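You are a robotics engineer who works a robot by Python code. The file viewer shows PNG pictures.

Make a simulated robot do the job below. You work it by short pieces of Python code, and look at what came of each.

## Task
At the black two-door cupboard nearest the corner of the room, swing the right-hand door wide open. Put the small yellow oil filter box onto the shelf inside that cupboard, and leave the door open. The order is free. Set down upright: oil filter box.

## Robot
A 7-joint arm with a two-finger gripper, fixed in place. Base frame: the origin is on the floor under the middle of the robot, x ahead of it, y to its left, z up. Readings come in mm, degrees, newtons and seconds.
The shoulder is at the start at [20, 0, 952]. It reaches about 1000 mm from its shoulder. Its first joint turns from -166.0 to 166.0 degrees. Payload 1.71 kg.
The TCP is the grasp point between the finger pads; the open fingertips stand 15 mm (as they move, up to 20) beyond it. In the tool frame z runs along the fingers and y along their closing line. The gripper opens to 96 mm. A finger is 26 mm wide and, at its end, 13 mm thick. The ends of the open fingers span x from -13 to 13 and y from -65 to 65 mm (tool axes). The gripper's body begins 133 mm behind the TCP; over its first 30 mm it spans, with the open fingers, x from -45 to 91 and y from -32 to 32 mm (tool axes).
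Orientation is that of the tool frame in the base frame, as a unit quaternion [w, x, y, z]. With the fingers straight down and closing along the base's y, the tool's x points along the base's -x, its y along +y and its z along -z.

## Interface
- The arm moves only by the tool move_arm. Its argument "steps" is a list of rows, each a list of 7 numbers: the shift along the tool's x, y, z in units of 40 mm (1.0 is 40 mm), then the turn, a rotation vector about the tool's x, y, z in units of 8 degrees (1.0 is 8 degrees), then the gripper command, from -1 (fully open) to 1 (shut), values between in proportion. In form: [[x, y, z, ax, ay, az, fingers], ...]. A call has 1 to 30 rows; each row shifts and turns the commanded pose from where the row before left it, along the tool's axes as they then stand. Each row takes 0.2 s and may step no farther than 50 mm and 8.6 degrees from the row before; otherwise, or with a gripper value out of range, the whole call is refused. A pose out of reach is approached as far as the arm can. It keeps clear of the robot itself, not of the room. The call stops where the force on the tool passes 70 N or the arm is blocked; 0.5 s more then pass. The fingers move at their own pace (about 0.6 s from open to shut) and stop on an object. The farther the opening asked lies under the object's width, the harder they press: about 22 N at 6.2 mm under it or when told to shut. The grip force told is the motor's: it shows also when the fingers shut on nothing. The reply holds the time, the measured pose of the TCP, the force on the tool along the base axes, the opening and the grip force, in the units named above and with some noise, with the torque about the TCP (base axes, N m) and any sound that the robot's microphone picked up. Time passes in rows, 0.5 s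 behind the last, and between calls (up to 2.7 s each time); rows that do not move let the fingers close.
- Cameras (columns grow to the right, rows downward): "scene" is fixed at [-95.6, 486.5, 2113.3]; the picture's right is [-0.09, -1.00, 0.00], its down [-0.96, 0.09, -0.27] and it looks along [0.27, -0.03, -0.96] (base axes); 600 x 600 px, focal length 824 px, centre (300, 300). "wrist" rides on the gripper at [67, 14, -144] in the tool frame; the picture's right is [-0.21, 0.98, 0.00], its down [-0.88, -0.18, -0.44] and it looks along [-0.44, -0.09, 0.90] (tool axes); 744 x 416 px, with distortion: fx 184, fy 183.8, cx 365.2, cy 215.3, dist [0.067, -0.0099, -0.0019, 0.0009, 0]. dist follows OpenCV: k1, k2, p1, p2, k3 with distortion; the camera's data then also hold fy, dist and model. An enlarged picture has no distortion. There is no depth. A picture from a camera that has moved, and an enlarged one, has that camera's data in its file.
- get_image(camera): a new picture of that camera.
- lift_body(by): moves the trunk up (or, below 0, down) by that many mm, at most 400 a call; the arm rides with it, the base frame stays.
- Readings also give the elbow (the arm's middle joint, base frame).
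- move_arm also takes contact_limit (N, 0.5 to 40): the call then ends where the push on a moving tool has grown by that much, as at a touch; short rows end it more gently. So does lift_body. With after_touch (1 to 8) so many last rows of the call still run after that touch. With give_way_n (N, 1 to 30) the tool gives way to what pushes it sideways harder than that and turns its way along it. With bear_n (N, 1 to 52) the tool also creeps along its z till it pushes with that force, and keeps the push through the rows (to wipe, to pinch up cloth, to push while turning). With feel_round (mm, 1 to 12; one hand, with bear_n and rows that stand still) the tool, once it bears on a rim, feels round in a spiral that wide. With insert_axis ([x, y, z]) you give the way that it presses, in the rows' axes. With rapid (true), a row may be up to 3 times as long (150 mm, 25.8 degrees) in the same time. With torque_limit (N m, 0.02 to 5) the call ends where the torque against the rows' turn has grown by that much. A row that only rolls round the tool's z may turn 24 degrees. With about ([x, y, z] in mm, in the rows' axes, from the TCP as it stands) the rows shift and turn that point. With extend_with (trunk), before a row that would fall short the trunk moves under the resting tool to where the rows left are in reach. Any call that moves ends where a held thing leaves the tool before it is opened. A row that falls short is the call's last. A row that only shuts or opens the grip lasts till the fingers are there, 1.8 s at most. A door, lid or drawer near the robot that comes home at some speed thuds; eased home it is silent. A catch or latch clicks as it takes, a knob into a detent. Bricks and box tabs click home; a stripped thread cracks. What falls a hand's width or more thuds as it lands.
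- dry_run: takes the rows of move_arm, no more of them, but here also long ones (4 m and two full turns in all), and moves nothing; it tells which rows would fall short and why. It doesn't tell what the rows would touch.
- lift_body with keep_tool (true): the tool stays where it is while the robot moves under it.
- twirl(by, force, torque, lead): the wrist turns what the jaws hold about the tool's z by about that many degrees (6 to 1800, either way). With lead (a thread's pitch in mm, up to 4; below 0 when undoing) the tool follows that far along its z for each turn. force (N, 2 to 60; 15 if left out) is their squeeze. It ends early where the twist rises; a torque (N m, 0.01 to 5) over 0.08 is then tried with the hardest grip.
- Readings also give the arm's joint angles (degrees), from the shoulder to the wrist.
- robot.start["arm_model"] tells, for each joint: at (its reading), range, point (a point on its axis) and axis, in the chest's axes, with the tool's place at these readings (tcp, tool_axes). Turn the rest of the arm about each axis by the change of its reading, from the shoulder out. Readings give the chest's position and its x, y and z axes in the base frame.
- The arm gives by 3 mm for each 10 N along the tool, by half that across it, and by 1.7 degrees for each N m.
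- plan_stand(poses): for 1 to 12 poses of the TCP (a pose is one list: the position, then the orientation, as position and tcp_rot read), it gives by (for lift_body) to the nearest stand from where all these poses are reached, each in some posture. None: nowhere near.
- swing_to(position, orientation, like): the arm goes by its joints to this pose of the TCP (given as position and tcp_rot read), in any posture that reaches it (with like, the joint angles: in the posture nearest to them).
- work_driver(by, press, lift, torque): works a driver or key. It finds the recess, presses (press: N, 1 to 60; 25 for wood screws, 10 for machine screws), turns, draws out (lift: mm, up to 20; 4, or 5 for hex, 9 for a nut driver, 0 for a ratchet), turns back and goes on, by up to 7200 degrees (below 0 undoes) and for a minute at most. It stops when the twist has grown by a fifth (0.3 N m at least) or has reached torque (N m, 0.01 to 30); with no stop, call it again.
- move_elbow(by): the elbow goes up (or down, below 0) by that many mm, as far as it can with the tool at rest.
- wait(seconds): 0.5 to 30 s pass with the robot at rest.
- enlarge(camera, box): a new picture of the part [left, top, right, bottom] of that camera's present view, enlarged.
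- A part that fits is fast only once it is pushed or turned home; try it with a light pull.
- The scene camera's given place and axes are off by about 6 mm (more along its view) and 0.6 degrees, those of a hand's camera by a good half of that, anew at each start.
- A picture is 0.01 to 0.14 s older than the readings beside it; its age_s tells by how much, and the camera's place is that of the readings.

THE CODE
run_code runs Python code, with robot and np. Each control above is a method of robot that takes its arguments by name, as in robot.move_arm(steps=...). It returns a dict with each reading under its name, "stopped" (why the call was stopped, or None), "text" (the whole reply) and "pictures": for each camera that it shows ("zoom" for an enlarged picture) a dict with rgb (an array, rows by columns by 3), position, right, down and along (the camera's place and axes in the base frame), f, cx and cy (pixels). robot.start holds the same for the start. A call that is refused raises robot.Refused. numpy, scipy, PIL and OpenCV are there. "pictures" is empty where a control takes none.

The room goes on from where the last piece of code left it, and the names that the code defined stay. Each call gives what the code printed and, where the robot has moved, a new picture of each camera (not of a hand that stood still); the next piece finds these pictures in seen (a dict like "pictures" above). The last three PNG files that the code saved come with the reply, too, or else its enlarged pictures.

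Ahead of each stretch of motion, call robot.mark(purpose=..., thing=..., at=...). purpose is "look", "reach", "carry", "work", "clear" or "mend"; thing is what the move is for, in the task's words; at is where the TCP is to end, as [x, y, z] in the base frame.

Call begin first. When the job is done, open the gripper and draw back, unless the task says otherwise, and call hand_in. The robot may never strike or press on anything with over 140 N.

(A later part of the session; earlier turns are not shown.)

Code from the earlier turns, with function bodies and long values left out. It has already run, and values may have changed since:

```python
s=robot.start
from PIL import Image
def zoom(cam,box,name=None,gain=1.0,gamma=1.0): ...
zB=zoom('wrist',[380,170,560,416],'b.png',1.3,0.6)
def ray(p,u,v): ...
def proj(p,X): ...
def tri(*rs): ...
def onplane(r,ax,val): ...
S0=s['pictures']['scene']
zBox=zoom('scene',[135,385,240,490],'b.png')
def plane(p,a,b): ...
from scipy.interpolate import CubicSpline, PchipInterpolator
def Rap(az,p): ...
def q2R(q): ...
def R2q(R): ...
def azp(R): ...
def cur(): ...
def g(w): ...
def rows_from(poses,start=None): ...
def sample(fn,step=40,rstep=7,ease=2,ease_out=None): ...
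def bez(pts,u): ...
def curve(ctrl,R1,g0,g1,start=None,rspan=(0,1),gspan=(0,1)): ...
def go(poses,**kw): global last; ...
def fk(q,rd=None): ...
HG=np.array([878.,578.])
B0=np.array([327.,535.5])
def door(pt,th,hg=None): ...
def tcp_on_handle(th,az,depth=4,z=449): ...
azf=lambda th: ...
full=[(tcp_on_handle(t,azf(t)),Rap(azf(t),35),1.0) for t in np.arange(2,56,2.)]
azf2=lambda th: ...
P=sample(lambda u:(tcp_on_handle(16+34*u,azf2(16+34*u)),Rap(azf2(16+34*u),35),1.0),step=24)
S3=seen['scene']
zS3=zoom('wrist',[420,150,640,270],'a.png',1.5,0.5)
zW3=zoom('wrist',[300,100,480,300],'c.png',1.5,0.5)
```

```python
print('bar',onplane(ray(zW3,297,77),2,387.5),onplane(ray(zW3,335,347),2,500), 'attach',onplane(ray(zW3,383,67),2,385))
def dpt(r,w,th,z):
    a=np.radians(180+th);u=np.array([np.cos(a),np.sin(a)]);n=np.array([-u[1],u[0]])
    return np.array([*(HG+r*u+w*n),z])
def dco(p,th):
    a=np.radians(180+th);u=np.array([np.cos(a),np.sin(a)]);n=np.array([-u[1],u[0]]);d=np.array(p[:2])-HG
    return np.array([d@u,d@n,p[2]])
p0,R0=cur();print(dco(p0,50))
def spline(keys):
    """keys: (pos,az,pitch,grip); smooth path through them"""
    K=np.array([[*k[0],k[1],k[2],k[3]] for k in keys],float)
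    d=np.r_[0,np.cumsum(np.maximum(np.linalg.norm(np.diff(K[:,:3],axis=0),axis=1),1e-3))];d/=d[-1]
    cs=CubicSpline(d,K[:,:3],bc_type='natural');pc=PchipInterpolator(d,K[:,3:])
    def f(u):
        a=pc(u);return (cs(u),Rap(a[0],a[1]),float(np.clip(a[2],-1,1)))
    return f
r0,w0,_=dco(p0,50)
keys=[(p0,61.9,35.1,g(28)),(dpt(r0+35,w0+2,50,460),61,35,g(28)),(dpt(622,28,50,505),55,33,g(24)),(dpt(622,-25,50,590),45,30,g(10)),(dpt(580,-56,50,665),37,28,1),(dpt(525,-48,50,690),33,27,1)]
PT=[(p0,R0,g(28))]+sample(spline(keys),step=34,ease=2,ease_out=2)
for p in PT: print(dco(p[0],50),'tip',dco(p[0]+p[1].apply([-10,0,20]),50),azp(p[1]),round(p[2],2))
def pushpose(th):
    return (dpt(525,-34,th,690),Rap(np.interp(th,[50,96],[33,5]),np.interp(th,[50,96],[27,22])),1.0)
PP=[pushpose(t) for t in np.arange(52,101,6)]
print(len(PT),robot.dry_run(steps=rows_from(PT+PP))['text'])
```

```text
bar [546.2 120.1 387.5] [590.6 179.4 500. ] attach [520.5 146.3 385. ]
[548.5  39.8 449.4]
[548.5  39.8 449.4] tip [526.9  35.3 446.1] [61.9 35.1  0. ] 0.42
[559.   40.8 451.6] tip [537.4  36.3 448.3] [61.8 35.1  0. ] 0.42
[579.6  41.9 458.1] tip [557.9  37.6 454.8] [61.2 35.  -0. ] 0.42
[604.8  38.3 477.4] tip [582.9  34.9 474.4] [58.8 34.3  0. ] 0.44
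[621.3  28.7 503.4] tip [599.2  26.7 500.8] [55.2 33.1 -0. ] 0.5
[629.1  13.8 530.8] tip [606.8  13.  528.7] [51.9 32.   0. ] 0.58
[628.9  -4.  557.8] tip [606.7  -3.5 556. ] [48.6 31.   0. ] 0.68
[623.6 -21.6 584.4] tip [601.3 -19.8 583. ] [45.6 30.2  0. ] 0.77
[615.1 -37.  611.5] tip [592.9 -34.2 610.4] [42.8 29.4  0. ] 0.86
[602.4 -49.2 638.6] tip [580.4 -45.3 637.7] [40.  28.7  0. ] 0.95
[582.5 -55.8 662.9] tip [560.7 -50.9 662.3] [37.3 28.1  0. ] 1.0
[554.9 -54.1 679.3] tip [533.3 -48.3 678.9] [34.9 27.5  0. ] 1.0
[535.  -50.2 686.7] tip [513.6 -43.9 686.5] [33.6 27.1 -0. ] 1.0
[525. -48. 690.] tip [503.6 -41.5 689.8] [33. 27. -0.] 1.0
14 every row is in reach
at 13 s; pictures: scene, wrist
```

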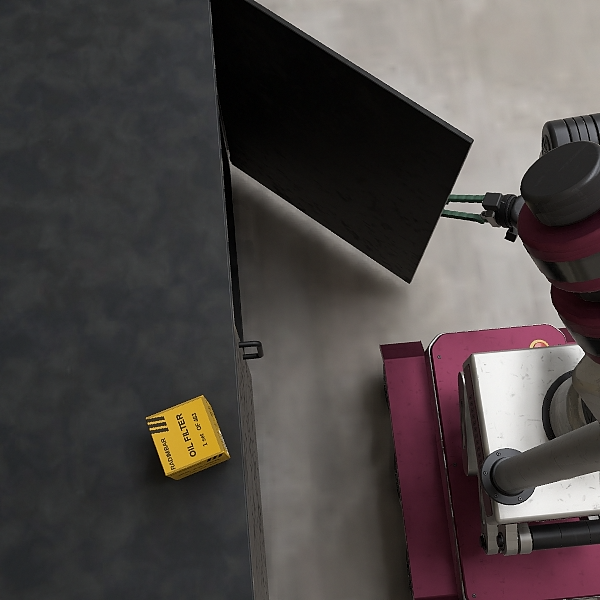

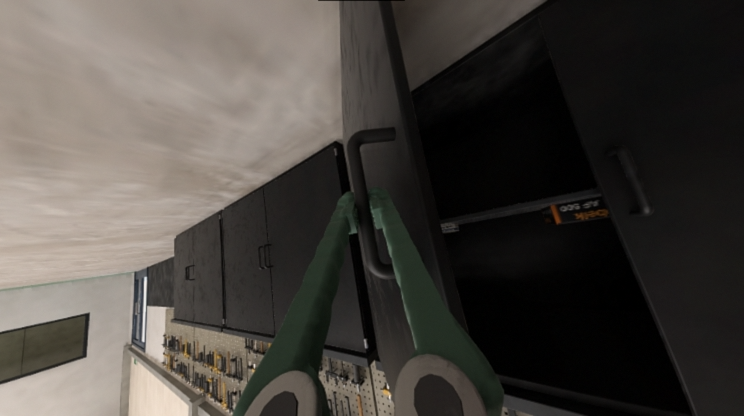

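```python
keys=[(p0,61.9,35.1,g(28)),(dpt(r0+35,w0+2,50,460),61,35,g(28)),(dpt(628,28,50,505),55,33,g(24)),(dpt(628,-32,50,590),45,30,g(10)),(dpt(582,-66,50,665),37,28,1),(dpt(525,-56,50,690),33,27,1)]
PT=[(p0,R0,g(28))]+sample(spline(keys),step=34,ease=2,ease_out=2)
robot.mark(purpose='reach',thing='inner face of the right-hand cupboard door',at=[float(x) for x in PT[-1][0]])
go(PT)
print(dco(cur()[0],50))
```

```text
t: 17.5
position: [497.7, 211.8, 689.0]
tcp_rot: [0.501, -0.241, 0.818, 0.149]
contact_force: [-0.3, 0.0, 0.3]
torque: [-0.02, -0.01, 0.04]
grip_width: 0.0
grasp_force: 19.2
joint angles: [-7.0, 57.0, 11.3, 142.3, -13.2, -79.4, -15.4]
elbow: [375.4, 51.9, 1136.6]
joints allow a turn about the tool's z of: [290.0, -270.0]
trunk travel left (down, up): [-32.0, 354.0]
chest position: [15.5, 0.2, 950.4]
chest axes: [[0.9999, 0.0, -0.0167], [0.0, 1.0, 0.0], [0.0167, 0.0, 0.9999]]
stopped None az/pitch/roll [32.9 27.   0.1]
[525.  -55.9 689. ]
at 18 s; pictures: scene, wrist
```

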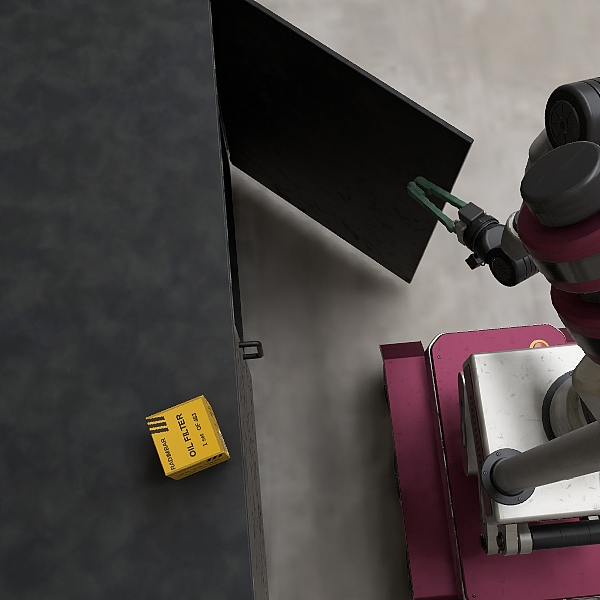

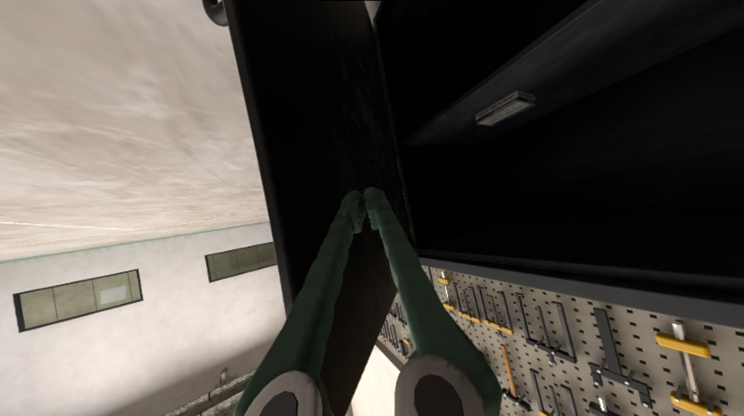

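```python
W4=seen['wrist'];S4=seen['scene']
zS4=zoom('wrist',[390,0,744,200],'a.png',1.8,0.5)
zS4b=zoom('wrist',[460,75,560,140],'b.png',1.8,0.5)
zS4c=zoom('wrist',[390,160,744,360],'c.png',1.8,0.5)
robot.mark(purpose='work',thing='right-hand cupboard door',at=[float(x) for x in pushpose(95)[0]])
ths=[48.4,49.3,50.2,51.3,52.8,54.6,56.7,58.9,61.1,63.3,65.5,67.7,69.9,72.1,74.2,76.2,78,79.6,81,82.1,83,83.6,84]
go([pushpose(t) for t in ths])
```

```text
t: 23.1
position: [788.6, 57.6, 693.0]
tcp_rot: [0.546, -0.089, 0.831, 0.059]
contact_force: [0.1, -0.2, -1.7]
torque: [-0.02, 0.0, 0.01]
grip_width: 0.0
grasp_force: 19.0
joint angles: [3.6, 62.1, 6.3, 98.1, -13.2, -47.0, -1.2]
elbow: [390.1, -18.2, 1106.0]
joints allow a turn about the tool's z of: [300.0, -280.0]
trunk travel left (down, up): [-32.0, 354.0]
chest position: [15.5, 0.2, 950.4]
chest axes: [[0.9999, 0.0, -0.0167], [0.0, 1.0, 0.0], [0.0167, 0.0, 0.9999]]
stopped None az/pitch/roll [12.3 23.4  0. ]
at 23 s; pictures: scene, wrist, a.png, b.png, c.png
```

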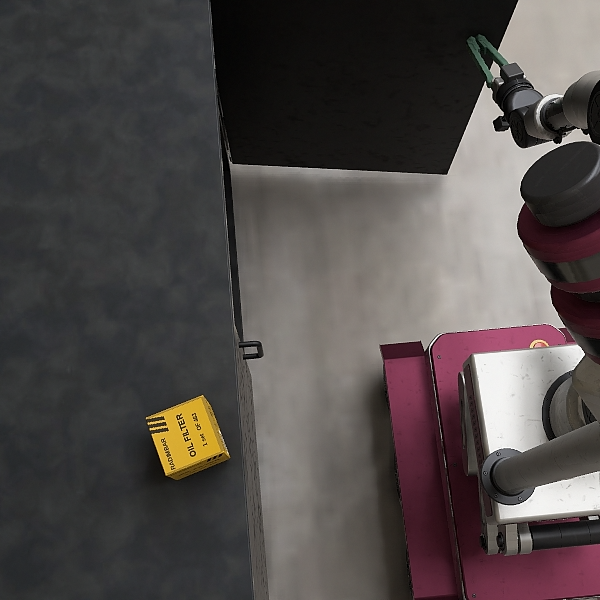

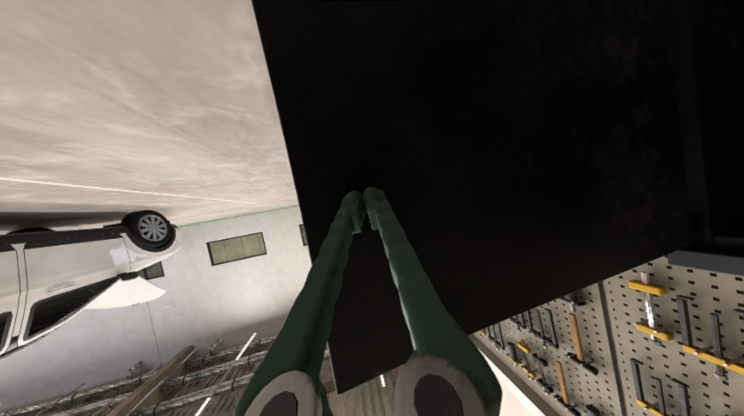

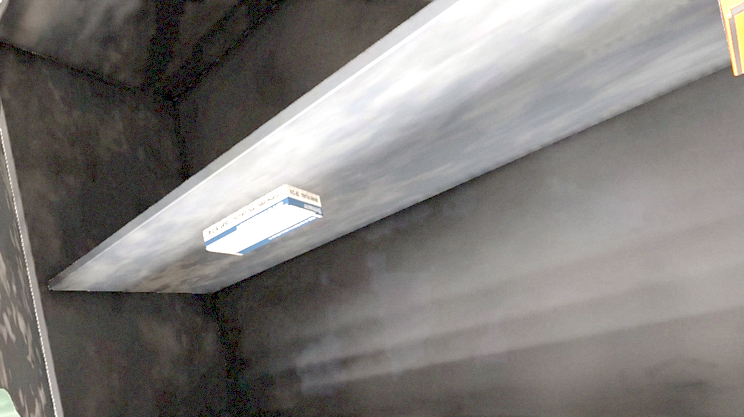

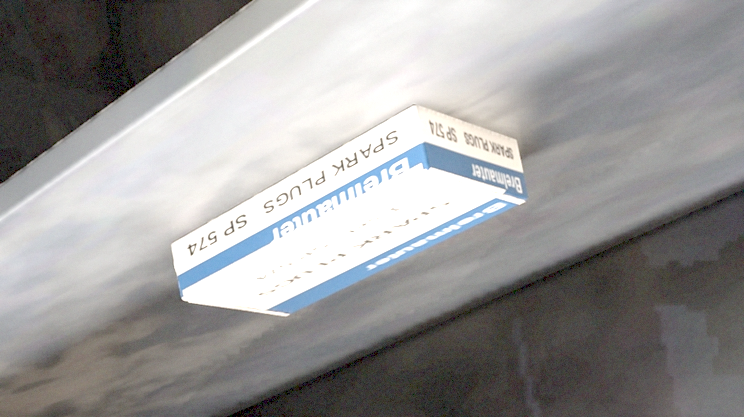

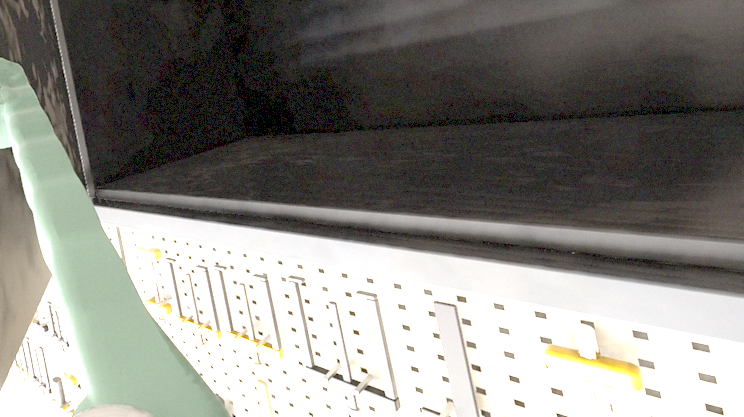

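```python
def door_angle(S,a,b,z=55):
    A=onplane(ray(S,*a),2,z);B=onplane(ray(S,*b),2,z);d=B-A
    return A,B,np.degrees(np.arctan2(-d[1],-d[0]))
print(door_angle(seen['scene'],(233,163),(447,174)))
go([pushpose(t) for t in np.arange(84.5,98.1,0.5)],contact_limit=8)
print(dco(cur()[0],98))
```

```text
(array([886.9, 578.8,  55. ]), array([801. ,   3.1,  55. ]), np.float64(81.51168263370067))
t: 29.2
position: [918.4, 54.7, 688.1]
tcp_rot: [0.558, -0.037, 0.828, 0.025]
contact_force: [-0.7, -0.3, 0.6]
torque: [0.0, -0.03, -0.03]
grip_width: 0.0
grasp_force: 19.6
joint angles: [-1.0, 73.9, 3.8, 65.1, -3.3, -27.8, -1.6]
elbow: [416.3, 12.6, 1024.0]
joints allow a turn about the tool's z of: [310.0, -300.0]
trunk travel left (down, up): [-32.0, 354.0]
chest position: [15.5, 0.2, 950.4]
chest axes: [[0.9999, 0.0, -0.0167], [0.0, 1.0, 0.0], [0.0167, 0.0, 0.9999]]
stopped None az/pitch/roll [ 5.1 22.   0. ]
[523.8 -32.8 688.1]
at 29 s; pictures: scene, wrist
```

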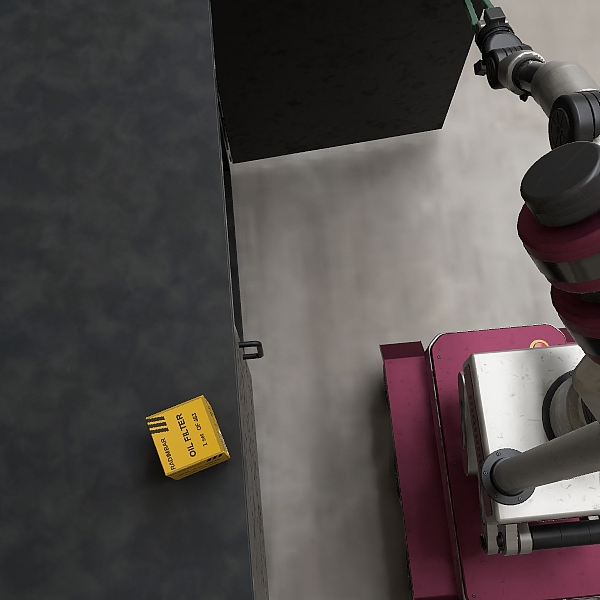

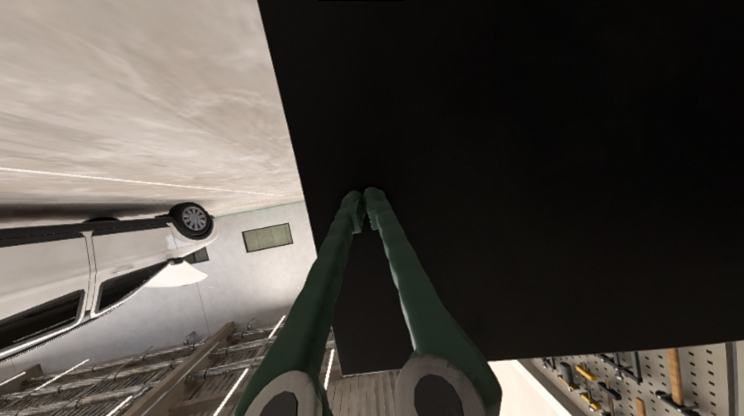

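```python
print(door_angle(seen['scene'],(233,163),(442,128)))
from scipy.optimize import least_squares
top=[(62,187),(389,57),(511,380),(176,517)];bot={2:(545,419),3:(241,544)}
def boxc(x,z0):
    cx,cy,yaw,a,b,h=x;c,s_=np.cos(np.radians(yaw)),np.sin(np.radians(yaw))
    e1=np.array([c,s_,0]);e2=np.array([-s_,c,0])
    B=np.array([np.array([cx,cy,z0])+i*a/2*e1+j*b/2*e2 for i,j in [(1,1),(1,-1),(-1,-1),(-1,1)]])
    return B,B+[0,0,h]
for z0 in (890,900,910):
    def res(x):
        B,T=boxc(x,z0);return np.r_[(proj(zBox,T)-top).ravel(),(proj(zBox,B[[2,3]])-[bot[2],bot[3]]).ravel()]
    r=least_squares(res,[45,630,17,80,80,90]);print(z0,r.x,np.abs(r.fun).max())
# shelf
print('spark bottom near corner',tri(ray(zS4b,415,104),ray(zS3,144,254)))
print('spark top near corner',tri(ray(zS4b,430,167),ray(zS3,149,280)))
print('air filter top back corner',tri(ray(zS4,736,75),ray(zS3,439,256)))
n,c=plane(zS4,(52,288),(462,0))
for q in [(100,258),(350,206),(600,153)]:
    o,d=ray(zS3,*q);print('shelf front top edge',o+d*(c-n@o)/(n@d))
for h in (455,465):
    print(h,'spark',[onplane(ray(zS4b,*q),2,h) for q in [(415,104),(171,244),(517,139)]])
    print('  shelf',[onplane(ray(zS4,*q),2,h) for q in [(52,288),(462,0),(212,293),(725,68)]])
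for y in (640,670,700):
    print('air filter front right',onplane(ray(zS3,452,196),1,y),onplane(ray(zS3,474,258),1,y))
print('counter lower/upper edge',[onplane(ray(zS4c,*q),1,559) for q in [(400,249),(400,283),(740,291),(740,337)]])
```

```text
(array([886.9, 578.8,  55. ]), array([938.9,  -2.6,  55. ]), np.float64(95.10567709756516))
890 [ 46.1 629.6  16.8  82.6  83.  103.1] 1.111846195133694
900 [ 44.9 628.4  16.8  81.9  82.3 102.3] 1.1118460087946005
910 [ 43.7 627.3  16.8  81.2  81.7 101.4] 1.1118459249906891
spark bottom near corner (array([583.2, 739.6, 451.2]), [0.0, 0.0])
spark top near corner (array([583.8, 740. , 477.9]), [1.1, 1.1])
air filter top back corner (array([336.5, 903. , 504.9]), [0.6, 0.6])
shelf front top edge [600.2 615.4 451.3]
shelf front top edge [418.2 618.2 449.4]
shelf front top edge [287.4 621.6 447.3]
455 spark [array([579.7, 730.2, 455. ]), array([677.3, 726.8, 455. ]), array([582.7, 823. , 455. ])]
  shelf [array([860.6, 609.8, 455. ]), array([419.1, 607.2, 455. ]), array([ 862.5, 1055.5,  455. ]), array([ 335.8, 1058. ,  455. ])]
465 spark [array([570.4, 705.5, 465. ]), array([663.9, 702.3, 465. ]), array([573.3, 794.4, 465. ])]
  shelf [array([839.6, 590.2, 465. ]), array([416.5, 587.6, 465. ]), array([ 841.4, 1017.2,  465. ]), array([ 336.7, 1019.6,  465. ])]
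air filter front right [358.4 640.  455.7] [357.8 640.  501.8]
air filter front right [353.2 670.  454.8] [352.5 670.  503. ]
air filter front right [348.  700.  453.9] [347.3 700.  504.2]
counter lower/upper edge [array([495. , 559. , 854.8]), array([499.2, 559. , 883.5]), array([368.6, 559. , 851.9]), array([371.2, 559. , 876.9])]
at 29 s; pictures: none, as the robot has not moved
```

```python
p_s=np.array(s['position']);R_s=q2R(s['tcp_rot'])
def toolpt(pic,q,p,R,x=0):
    o,d=ray(pic,*q);o=R.inv().apply(o-p);d=R.inv().apply(d);return o+d*(x-o[0])/d[0]
Image.fromarray((np.clip((zB['rgb']/255.)**0.6*1.2,0,1)*255).astype('uint8')).crop((0,0,420,417)).resize((1260,1251),Image.LANCZOS).save('a.png')
for q in [(101,65),(109,95),(109,125),(96,130),(96,180),(95,250),(93,340),(292,25),(293,55),(296,92),(307,95),(309,150),(311,230),(313,305)]:
    print(q,toolpt(zB,q,p_s,R_s,0),toolpt(zB,q,p_s,R_s,8),toolpt(zB,q,p_s,R_s,-8))
Image.fromarray(S0['rgb']).crop((295,0,425,100)).resize((1040,800),Image.LANCZOS).save('b.png')
```

```text
(101, 65) [  0.  -60.5  45.1] [  8.  -51.6  23.1] [ -8.  -69.5  67. ]
(109, 95) [  0.  -43.9   0.2] [  8.  -36.9 -16.4] [ -8.  -50.9  16.9]
(109, 125) [  0.  -36.7 -28.2] [  8.  -30.5 -41.6] [ -8.  -42.8 -14.9]
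(96, 130) [  0.  -41.8 -30.3] [  8.  -35.1 -43.4] [ -8.  -48.5 -17.2]
(96, 180) [  0.  -32.8 -61. ] [  8.  -27.1 -70.5] [ -8.  -38.5 -51.5]
(95, 250) [  0.  -25.4 -87.2] [  8.  -20.6 -93.6] [ -8.  -30.2 -80.8]
(93, 340) [   0.   -19.9 -107.3] [   8.   -15.7 -111.4] [  -8.   -24.  -103.3]
(292, 25) [ 0.  59.2 47.7] [ 8.  54.1 25.5] [-8.  64.4 69.9]
(293, 55) [ 0.  48.7  5.4] [  8.   44.8 -11.9] [-8.  52.6 22.7]
(296, 92) [  0.   40.8 -29.2] [  8.   37.8 -42.4] [ -8.   43.8 -16. ]
(307, 95) [  0.   44.  -32.8] [  8.   40.7 -45.6] [ -8.   47.4 -20. ]
(309, 150) [  0.   35.4 -63.5] [  8.   33.1 -72.7] [ -8.   37.7 -54.3]
(311, 230) [  0.   27.7 -90.2] [  8.   26.3 -96.3] [ -8.   29.1 -84.2]
(313, 305) [   0.    23.2 -105.9] [   8.    22.3 -110.1] [  -8.    24.1 -101.7]
at 29 s; pictures: a.png, b.png
```

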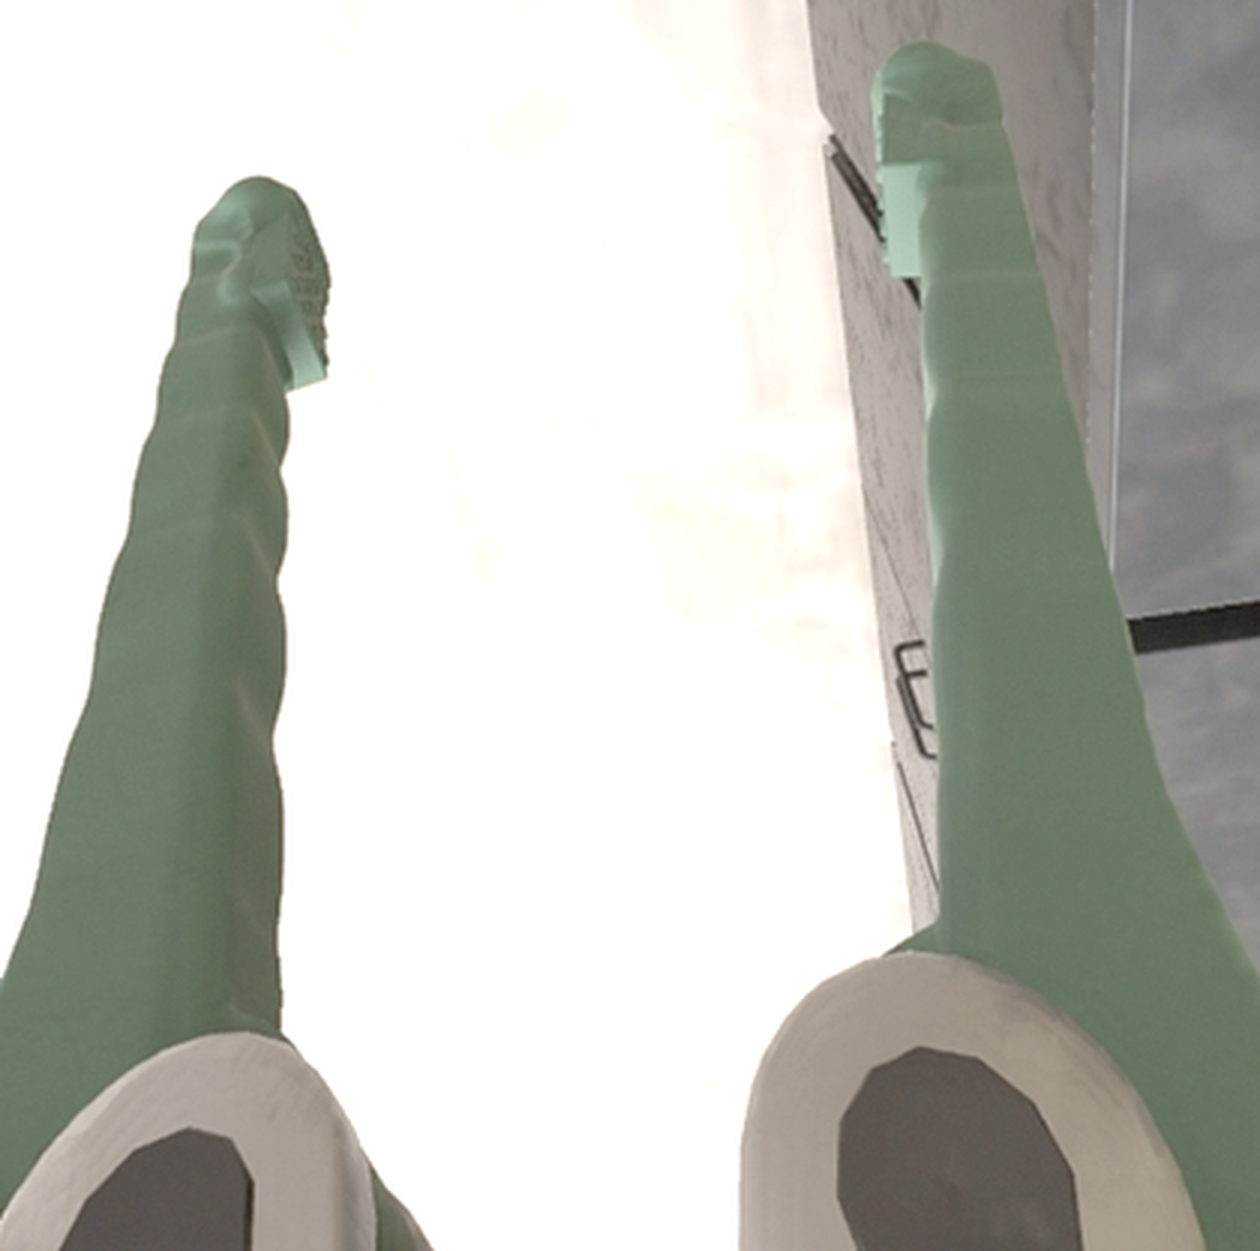

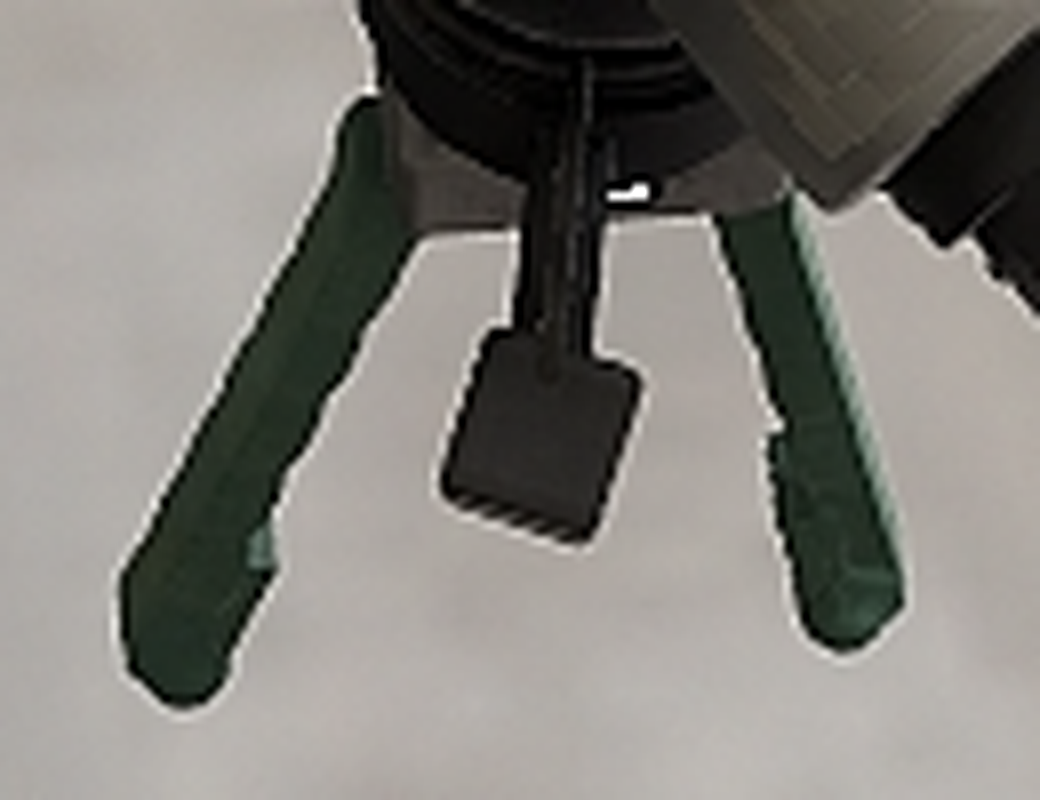

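```python
AZ=106.8;PI=15
dirh=np.array([np.cos(np.radians(AZ)),np.sin(np.radians(AZ)),0])
F=np.array([57.5,590.5,946.]);preB=F-dirh*45+[0,0,10]
p0,R0=cur()
ctrl=[p0,[640,130,760],[300,400,960],preB-dirh*90+[20,0,10],preB]
def f(u):
    return (bez(ctrl,u),Rap(5.1+(AZ-5.1)*min(1,u/0.93),22+(PI-22)*u),float(np.interp(u,[0.1,0.5],[1,-1])))
PB=sample(f,step=46,rstep=7.5)
for p in PB: print(p[0],azp(p[1]),round(p[2],2),'wrist',p[0]-p[1].apply([0,0,257]))
print(len(PB),robot.dry_run(steps=rows_from(PB))['text'])
later=[PB[i] for i in range(3,len(PB),3)]+[PB[-1],(F+dirh*28,Rap(AZ,PI),1),(F+[0,0,40],Rap(AZ,PI),1),([170,470,980],Rap(98,PI),1),([330,420,850],Rap(85,PI),1),([410,440,650],Rap(80,PI),1),([430,540,550],Rap(80,PI),1),([455,700,535],Rap(80,PI),1),([455,700,505],Rap(80,PI),1)]
print(robot.dry_run(steps=rows_from(later))['text'])
```

```text
[904.3  58.7 691.9] [ 6.5 21.9 -0. ] 1.0 wrist [667.4  31.8 787.8]
[876.4  67.5 699.8] [ 9.2 21.7  0. ] 1.0 wrist [640.7  29.4 795. ]
[835.4  82.3 712.7] [13.1 21.5  0. ] 1.0 wrist [602.5  28.2 806.9]
[795.3  98.8 726.4] [16.9 21.2  0. ] 0.96 wrist [566.   29.2 819.6]
[755.8 116.4 740.7] [20.6 21.   0. ] 0.79 wrist [531.2  32.1 832.9]
[717.  135.  755.4] [24.2 20.8 -0. ] 0.63 wrist [497.9  36.4 846.6]
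[678.7 154.3 770.3] [27.8 20.5  0. ] 0.46 wrist [465.8  42.1 860.5]
[640.7 174.3 785.4] [31.4 20.3 -0. ] 0.3 wrist [435.   48.8 874.6]
[603.1 194.8 800.5] [35.  20.1  0. ] 0.13 wrist [405.3  56.5 888.8]
[565.6 215.8 815.7] [38.6 19.9  0. ] -0.03 wrist [376.7  65.  903. ]
[528.4 237.1 830.7] [42.3 19.6  0. ] -0.2 wrist [349.2  74.3 917. ]
[491.3 258.8 845.5] [46.  19.4  0. ] -0.37 wrist [322.8  84.4 930.8]
[454.2 280.7 860.1] [49.8 19.1  0. ] -0.54 wrist [297.6  95.2 944.4]
[417.2 302.9 874.4] [53.8 18.9  0. ] -0.73 wrist [273.4 106.7 957.6]
[380.1 325.3 888.2] [57.9 18.6  0. ] -0.91 wrist [250.6 119.1 970.3]
[343.  348.  901.5] [62.2 18.3  0. ] -1.0 wrist [229.1 132.2 982.4]
[305.7 370.8 914.1] [66.7 18.1  0. ] -1.0 wrist [209.2 146.4 993.8]
[268.4 394.  925.8] [71.6 17.7  0. ] -1.0 wrist [ 191.1  161.8 1004.2]
[231.  417.6 936.5] [76.9 17.4  0. ] -1.0 wrist [ 175.3  178.7 1013.4]
[193.6 441.7 945.7] [82.7 17.  -0. ] -1.0 wrist [ 162.4  197.9 1020.9]
[156.3 466.8 952.9] [89.4 16.6 -0. ] -1.0 wrist [ 153.7  220.5 1026.4]
[122.  492.  957.3] [96.8 16.1  0. ] -1.0 wrist [ 151.1  246.9 1028.7]
[ 95.2 515.6 958.4] [104.2  15.7  -0. ] -1.0 wrist [ 155.7  275.6 1027.7]
[ 78.6 534.7 957.3] [106.8  15.3   0. ] -1.0 wrist [ 150.2  297.3 1025. ]
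[ 70.5 547.4 956. ] [106.8  15.   -0. ] -1.0 wrist [ 142.3  309.8 1022.5]
25 would fall short: row 14, 15, 16, 17, 19 (row 14: joint 4 at its end (1 is at the shoulder); short by 45.0 mm and 4.0 degrees; another posture of the arm reaches the last pose; with extend_with the robot looks for a place from which the rows are in reach)
would fall short: row 5, 6, 7, 8, 9, 10, 11, 12, 13 (row 5: joint 4 at its end (1 is at the shoulder); short by 132.0 mm and 12.0 degrees; another posture of the arm reaches the last pose; with extend_with the robot looks for a place from which the rows are in reach)
at 29 s; pictures: scene, wrist
```

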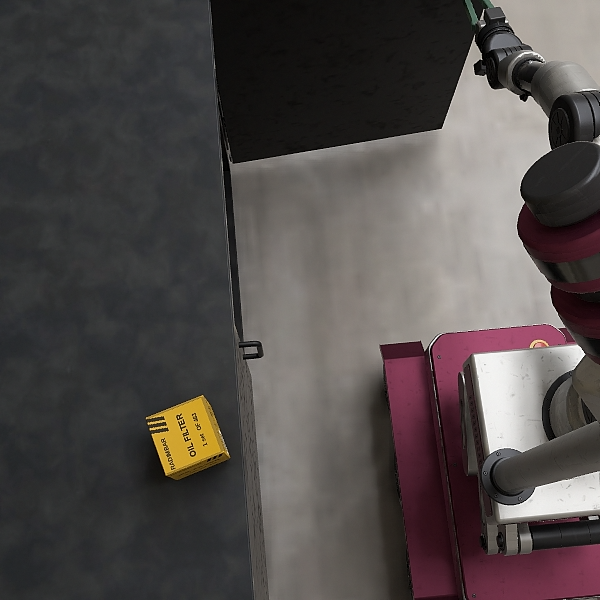

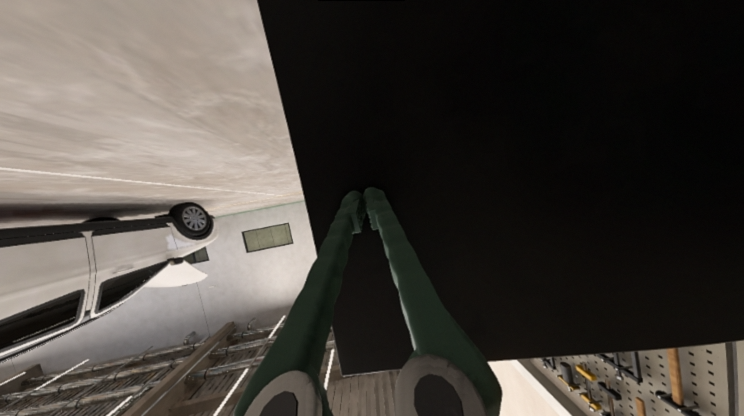

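```python
keys=[(p0,5.1,22,1),([800,125,745],16,22,1),([600,320,865],42,22,0),([400,470,950],66,22,-1),([220,520,975],88,19,-1),([110,525,965],102,16,-1),(preB,AZ,PI,-1)]
PB=sample(spline(keys),step=46,rstep=7.5)
for p in PB:
    w=p[0]-p[1].apply([0,0,257]);print(p[0],azp(p[1]),round(p[2],2),'wrist',w,round(np.linalg.norm(w-[20,0,952])))
print(len(PB),robot.dry_run(steps=rows_from(PB))['text'])
later=[PB[i] for i in range(3,len(PB),3)]+[PB[-1],(F+dirh*28,Rap(AZ,PI),1),(F+[0,0,40],Rap(AZ,PI),1),([200,540,985],Rap(95,PI),1),([400,450,900],Rap(85,PI),1),([430,440,650],Rap(80,PI),1),([430,540,550],Rap(80,PI),1),([455,700,535],Rap(80,PI),1),([455,700,505],Rap(80,PI),1)]
print(robot.dry_run(steps=rows_from(later))['text'])
```

```text
[906.3  61.2 693.7] [ 6.1 22.   0. ] 1.0 wrist [669.4  35.8 789.9] 670
[882.1  74.3 704.8] [ 8.2 22.  -0. ] 1.0 wrist [646.3  40.3 801.1] 645
[846.4  94.7 721.7] [11.4 22.  -0. ] 1.0 wrist [612.8  47.5 818. ] 610
[811.8 116.7 738.9] [14.8 22.   0. ] 1.0 wrist [581.4  55.9 835.1] 576
[779.  141.  756.4] [18.3 22.  -0. ] 0.98 wrist [552.7  66.2 852.6] 546
[748.1 167.6 774.1] [22. 22. -0.] 0.9 wrist [527.1  78.5 870.4] 520
[718.6 195.8 792. ] [25.7 22.   0. ] 0.76 wrist [503.9  92.3 888.2] 497
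[690.2 225.  809.7] [29.6 22.   0. ] 0.59 wrist [482.9 107.5 906. ] 477
[662.2 254.8 827.3] [33.4 22.   0. ] 0.4 wrist [463.4 123.5 923.6] 461
[634.3 284.7 844.7] [37.3 22.   0. ] 0.21 wrist [444.8 140.2 940.9] 447
[605.7 314.2 861.7] [41.2 22.   0. ] 0.03 wrist [426.5 157.2 958. ] 436
[576.2 343.  878.3] [45.1 22.   0. ] -0.14 wrist [408.  174.2 974.5] 426
[545.3 370.8 894.3] [48.9 22.   0. ] -0.36 wrist [388.8 191.1 990.5] 417
[513.  397.2 909.5] [52.8 22.  -0. ] -0.58 wrist [ 368.9  207.4 1005.7] 409
[479.1 422.2 923.7] [56.8 22.  -0. ] -0.78 wrist [ 348.5  222.9 1020. ] 403
[443.5 445.5 936.7] [60.9 22.   0. ] -0.93 wrist [ 327.6  237.3 1033. ] 397
[406.2 466.8 948.3] [65.3 22.   0. ] -1.0 wrist [ 306.5  250.3 1044.5] 392
[367.2 485.7 958.2] [69.9 21.8  0. ] -1.0 wrist [ 285.4  261.6 1053.7] 386
[326.5 501.5 966.2] [75.  21.2  0. ] -1.0 wrist [ 264.3  270.2 1059.2] 380
[283.9 513.1 971.8] [80.2 20.4  0. ] -1.0 wrist [ 243.   275.7 1061.3] 371
[240.  519.3 974.7] [85.6 19.4  0. ] -1.0 wrist [ 221.4  277.6 1060.1] 360
[195.6 519.3 974.5] [91.  18.4  0. ] -1.0 wrist [ 199.8  275.5 1055.8] 345
[151.3 517.9 971.2] [96.7 17.2  0. ] -1.0 wrist [ 179.9  274.1 1047.1] 331
[108.2 525.7 964.7] [102.2  16.    0. ] -1.0 wrist [ 160.5  284.2 1035.3] 328
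[ 82.6 539.4 959. ] [105.4  15.3   0. ] -1.0 wrist [ 148.3  300.4 1026.8] 335
[ 70.5 547.4 956. ] [106.8  15.   -0. ] -1.0 wrist [ 142.3  309.8 1022.5] 340
26 every row is in reach
every row is in reach
at 29 s; pictures: scene, wrist
```

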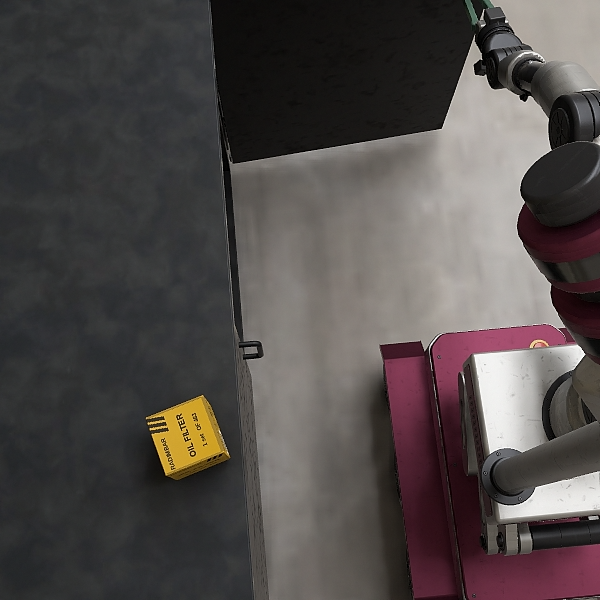

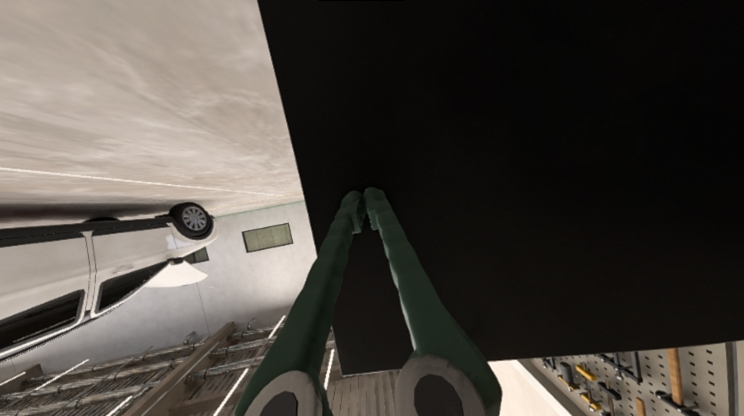

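```python
robot.mark(purpose='reach',thing='oil filter box',at=[float(x) for x in F+dirh*28])
go(PB)
W5=robot.get_image(camera='wrist')['pictures']['wrist']
zW5=zoom('wrist',[260,120,480,330],'a.png',1.0,0.8)
zS5=zoom('scene',[140,360,290,510],'b.png',1.0,0.8)
```

```text
t: 35.5
position: [71.1, 549.0, 954.3]
tcp_rot: [-0.365, 0.636, -0.473, -0.488]
contact_force: [0.5, -0.3, 0.4]
torque: [0.01, 0.0, 0.02]
grip_width: 95.4
grasp_force: 0.1
joint angles: [-33.1, 24.8, 44.8, 139.3, -33.2, -46.7, -3.8]
elbow: [164.9, 127.7, 1307.3]
joints allow a turn about the tool's z of: [310.0, -180.0]
trunk travel left (down, up): [-32.0, 354.0]
chest position: [16.3, 0.1, 951.8]
chest axes: [[0.9999, 0.0, -0.0165], [0.0, 1.0, -0.0001], [0.0165, 0.0001, 0.9999]]
stopped None az/pitch/roll [106.6  14.9  -0.2]
at 36 s; pictures: scene, wrist, a.png, b.png
```

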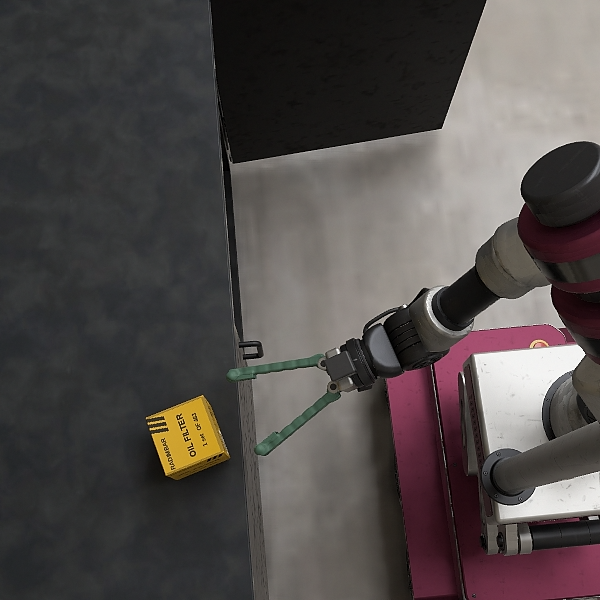

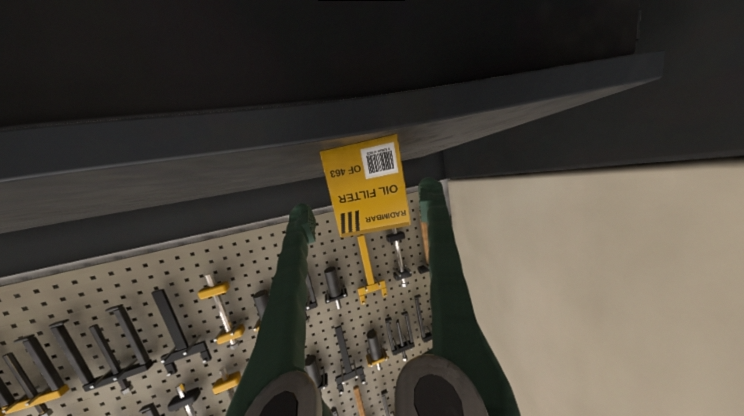

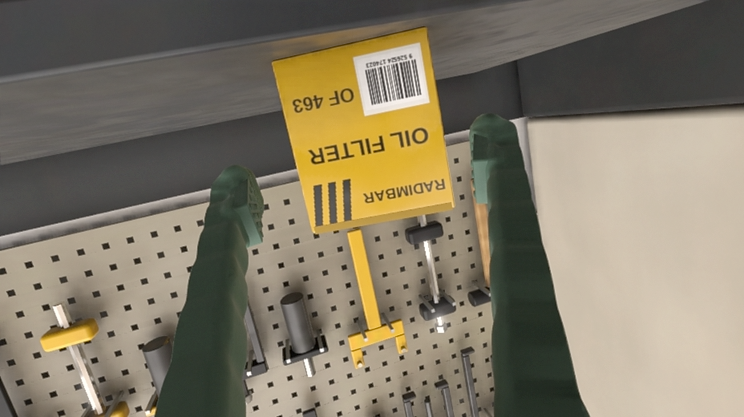

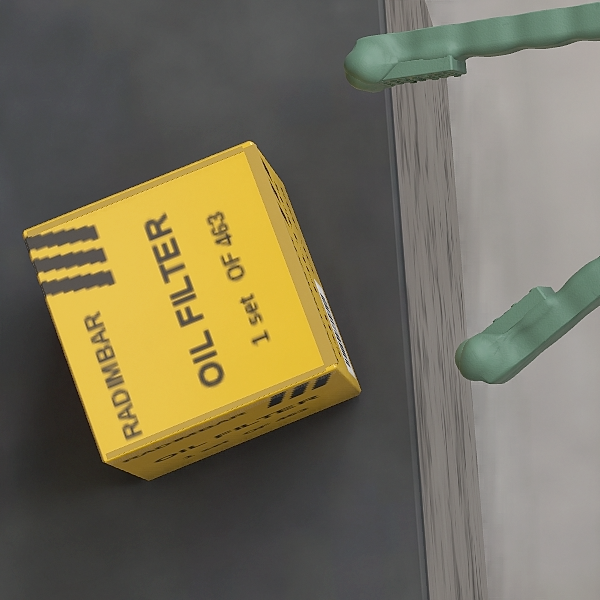

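```python
p5,R5=cur()
wf={'Bp':(273,61),'Bm':(427,27),'Tp':(313,234),'Tm':(454,207)}
def res(x):
    B,T=boxc(x[:6],x[6]);off=np.array([x[7],x[8],0])
    return np.r_[(proj(zBox,T+off)-top).ravel()/4,(proj(zBox,B[[2,3]]+off)-[bot[2],bot[3]]).ravel()/4,
       (proj(zW5,[B[1],B[2],T[1],T[2]])-list(wf.values())).ravel()/1.7,x[7:9]/10]
r=least_squares(res,[45,630,17,80,80,90,885,0,0]);print(r.x,r.fun)
BX=r.x;B,T=boxc(BX[:6],BX[6])
print('box in tool',R5.inv().apply(np.r_[B,T]-p5))
# pads in the scene picture: rear inner corners (top side x=-13, low side x=+13)
for q,x in [((462,73),-13),((537,288),-13),((467,72),13),((385,83),-8),((486,332),-8),((346,65),0),((458,366),0)]:
    print(q,toolpt(zS5,q,p5,R5,x))
for q in [(500,55),(550,46),(595,40),(560,291),(595,260)]:
    print('shank',q,toolpt(zS5,q,p5,R5,0))
for q,x in [((262,242),-13),((476,202),-13),((247,205),13),((472,161),13)]:
    print('wrist pad',q,toolpt(zW5,q,p5,R5,x))
zP=zoom('wrist',[285,170,455,255],'a.png',1.3,0.6)
zQ=zoom('scene',[215,355,320,460],'b.png',1.0,0.8)
```

```text
[ 42.7 636.9  16.8  83.4  83.4  98.6 887.1   4.2  -6.5] [-0.1  0.1  0.   0.   0.   0.4  0.5 -0.  -0.  -0.2 -0.6 -0.3 -0.2  0.1
 -0.4 -0.1  0.1 -0.6  0.5  0.6  0.4 -0.6]
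box in tool [[ 30.6 -39.3 147. ]
 [ 52.  -39.6  66.4]
 [ 51.9  43.8  66.1]
 [ 30.4  44.  146.7]
 [-64.7 -39.6 121.6]
 [-43.3 -39.8  41. ]
 [-43.4  43.6  40.7]
 [-64.9  43.8 121.4]]
(462, 73) [-13.  -38.6 -36.8]
(537, 288) [-13.   40.5 -33.8]
(467, 72) [ 13.  -43.2 -32.2]
(385, 83) [ -8.  -47.7  -8.3]
(486, 332) [ -8.   46.7 -10. ]
(346, 65) [  0.  -61.1   4.9]
(458, 366) [ 0.  52.7  5.9]
shank (500, 55) [  0.  -41.4 -48.7]
shank (550, 46) [  0.  -37.  -66.7]
shank (595, 40) [  0.  -32.3 -82.4]
shank (560, 291) [  0.   43.1 -37.7]
shank (595, 260) [  0.   38.1 -53.3]
wrist pad (262, 242) [-13.  -48.3  -9.1]
wrist pad (476, 202) [-13.   44.8  -7.8]
wrist pad (247, 205) [ 13.  -41.2 -24.6]
wrist pad (472, 161) [ 13.   41.1 -23.6]
at 36 s; pictures: a.png, b.png
```

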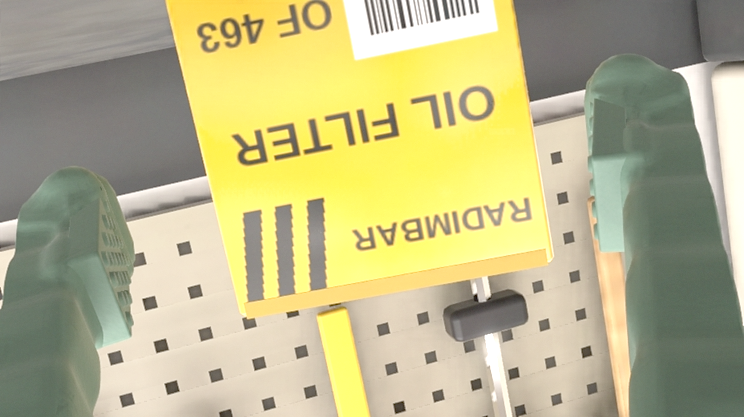

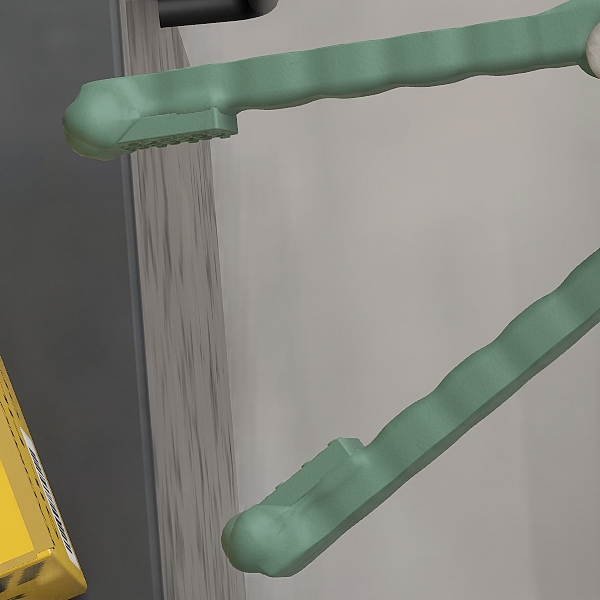

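```python
zQa=zoom('scene',[222,355,266,399]);zQb=zoom('scene',[248,420,292,464])
Image.fromarray((np.clip((np.hstack([zQa['rgb'],zQb['rgb']])/255.)**0.7*1.2,0,1)*255).astype('uint8')).save('a.png')
zPa=zoom('wrist',[280,198,330,250]);zPb=zoom('wrist',[405,175,455,227])
Image.fromarray((np.clip((np.hstack([zPa['rgb'],zPb['rgb']])/255.)**0.6*1.6,0,1)*255).astype('uint8')).save('b.png')
print(zQa['f'],zPa['f'],zPa['rgb'].shape)
```

```text
11239.7 1476.6 (417, 744, 3)
at 36 s; pictures: a.png, b.png
```

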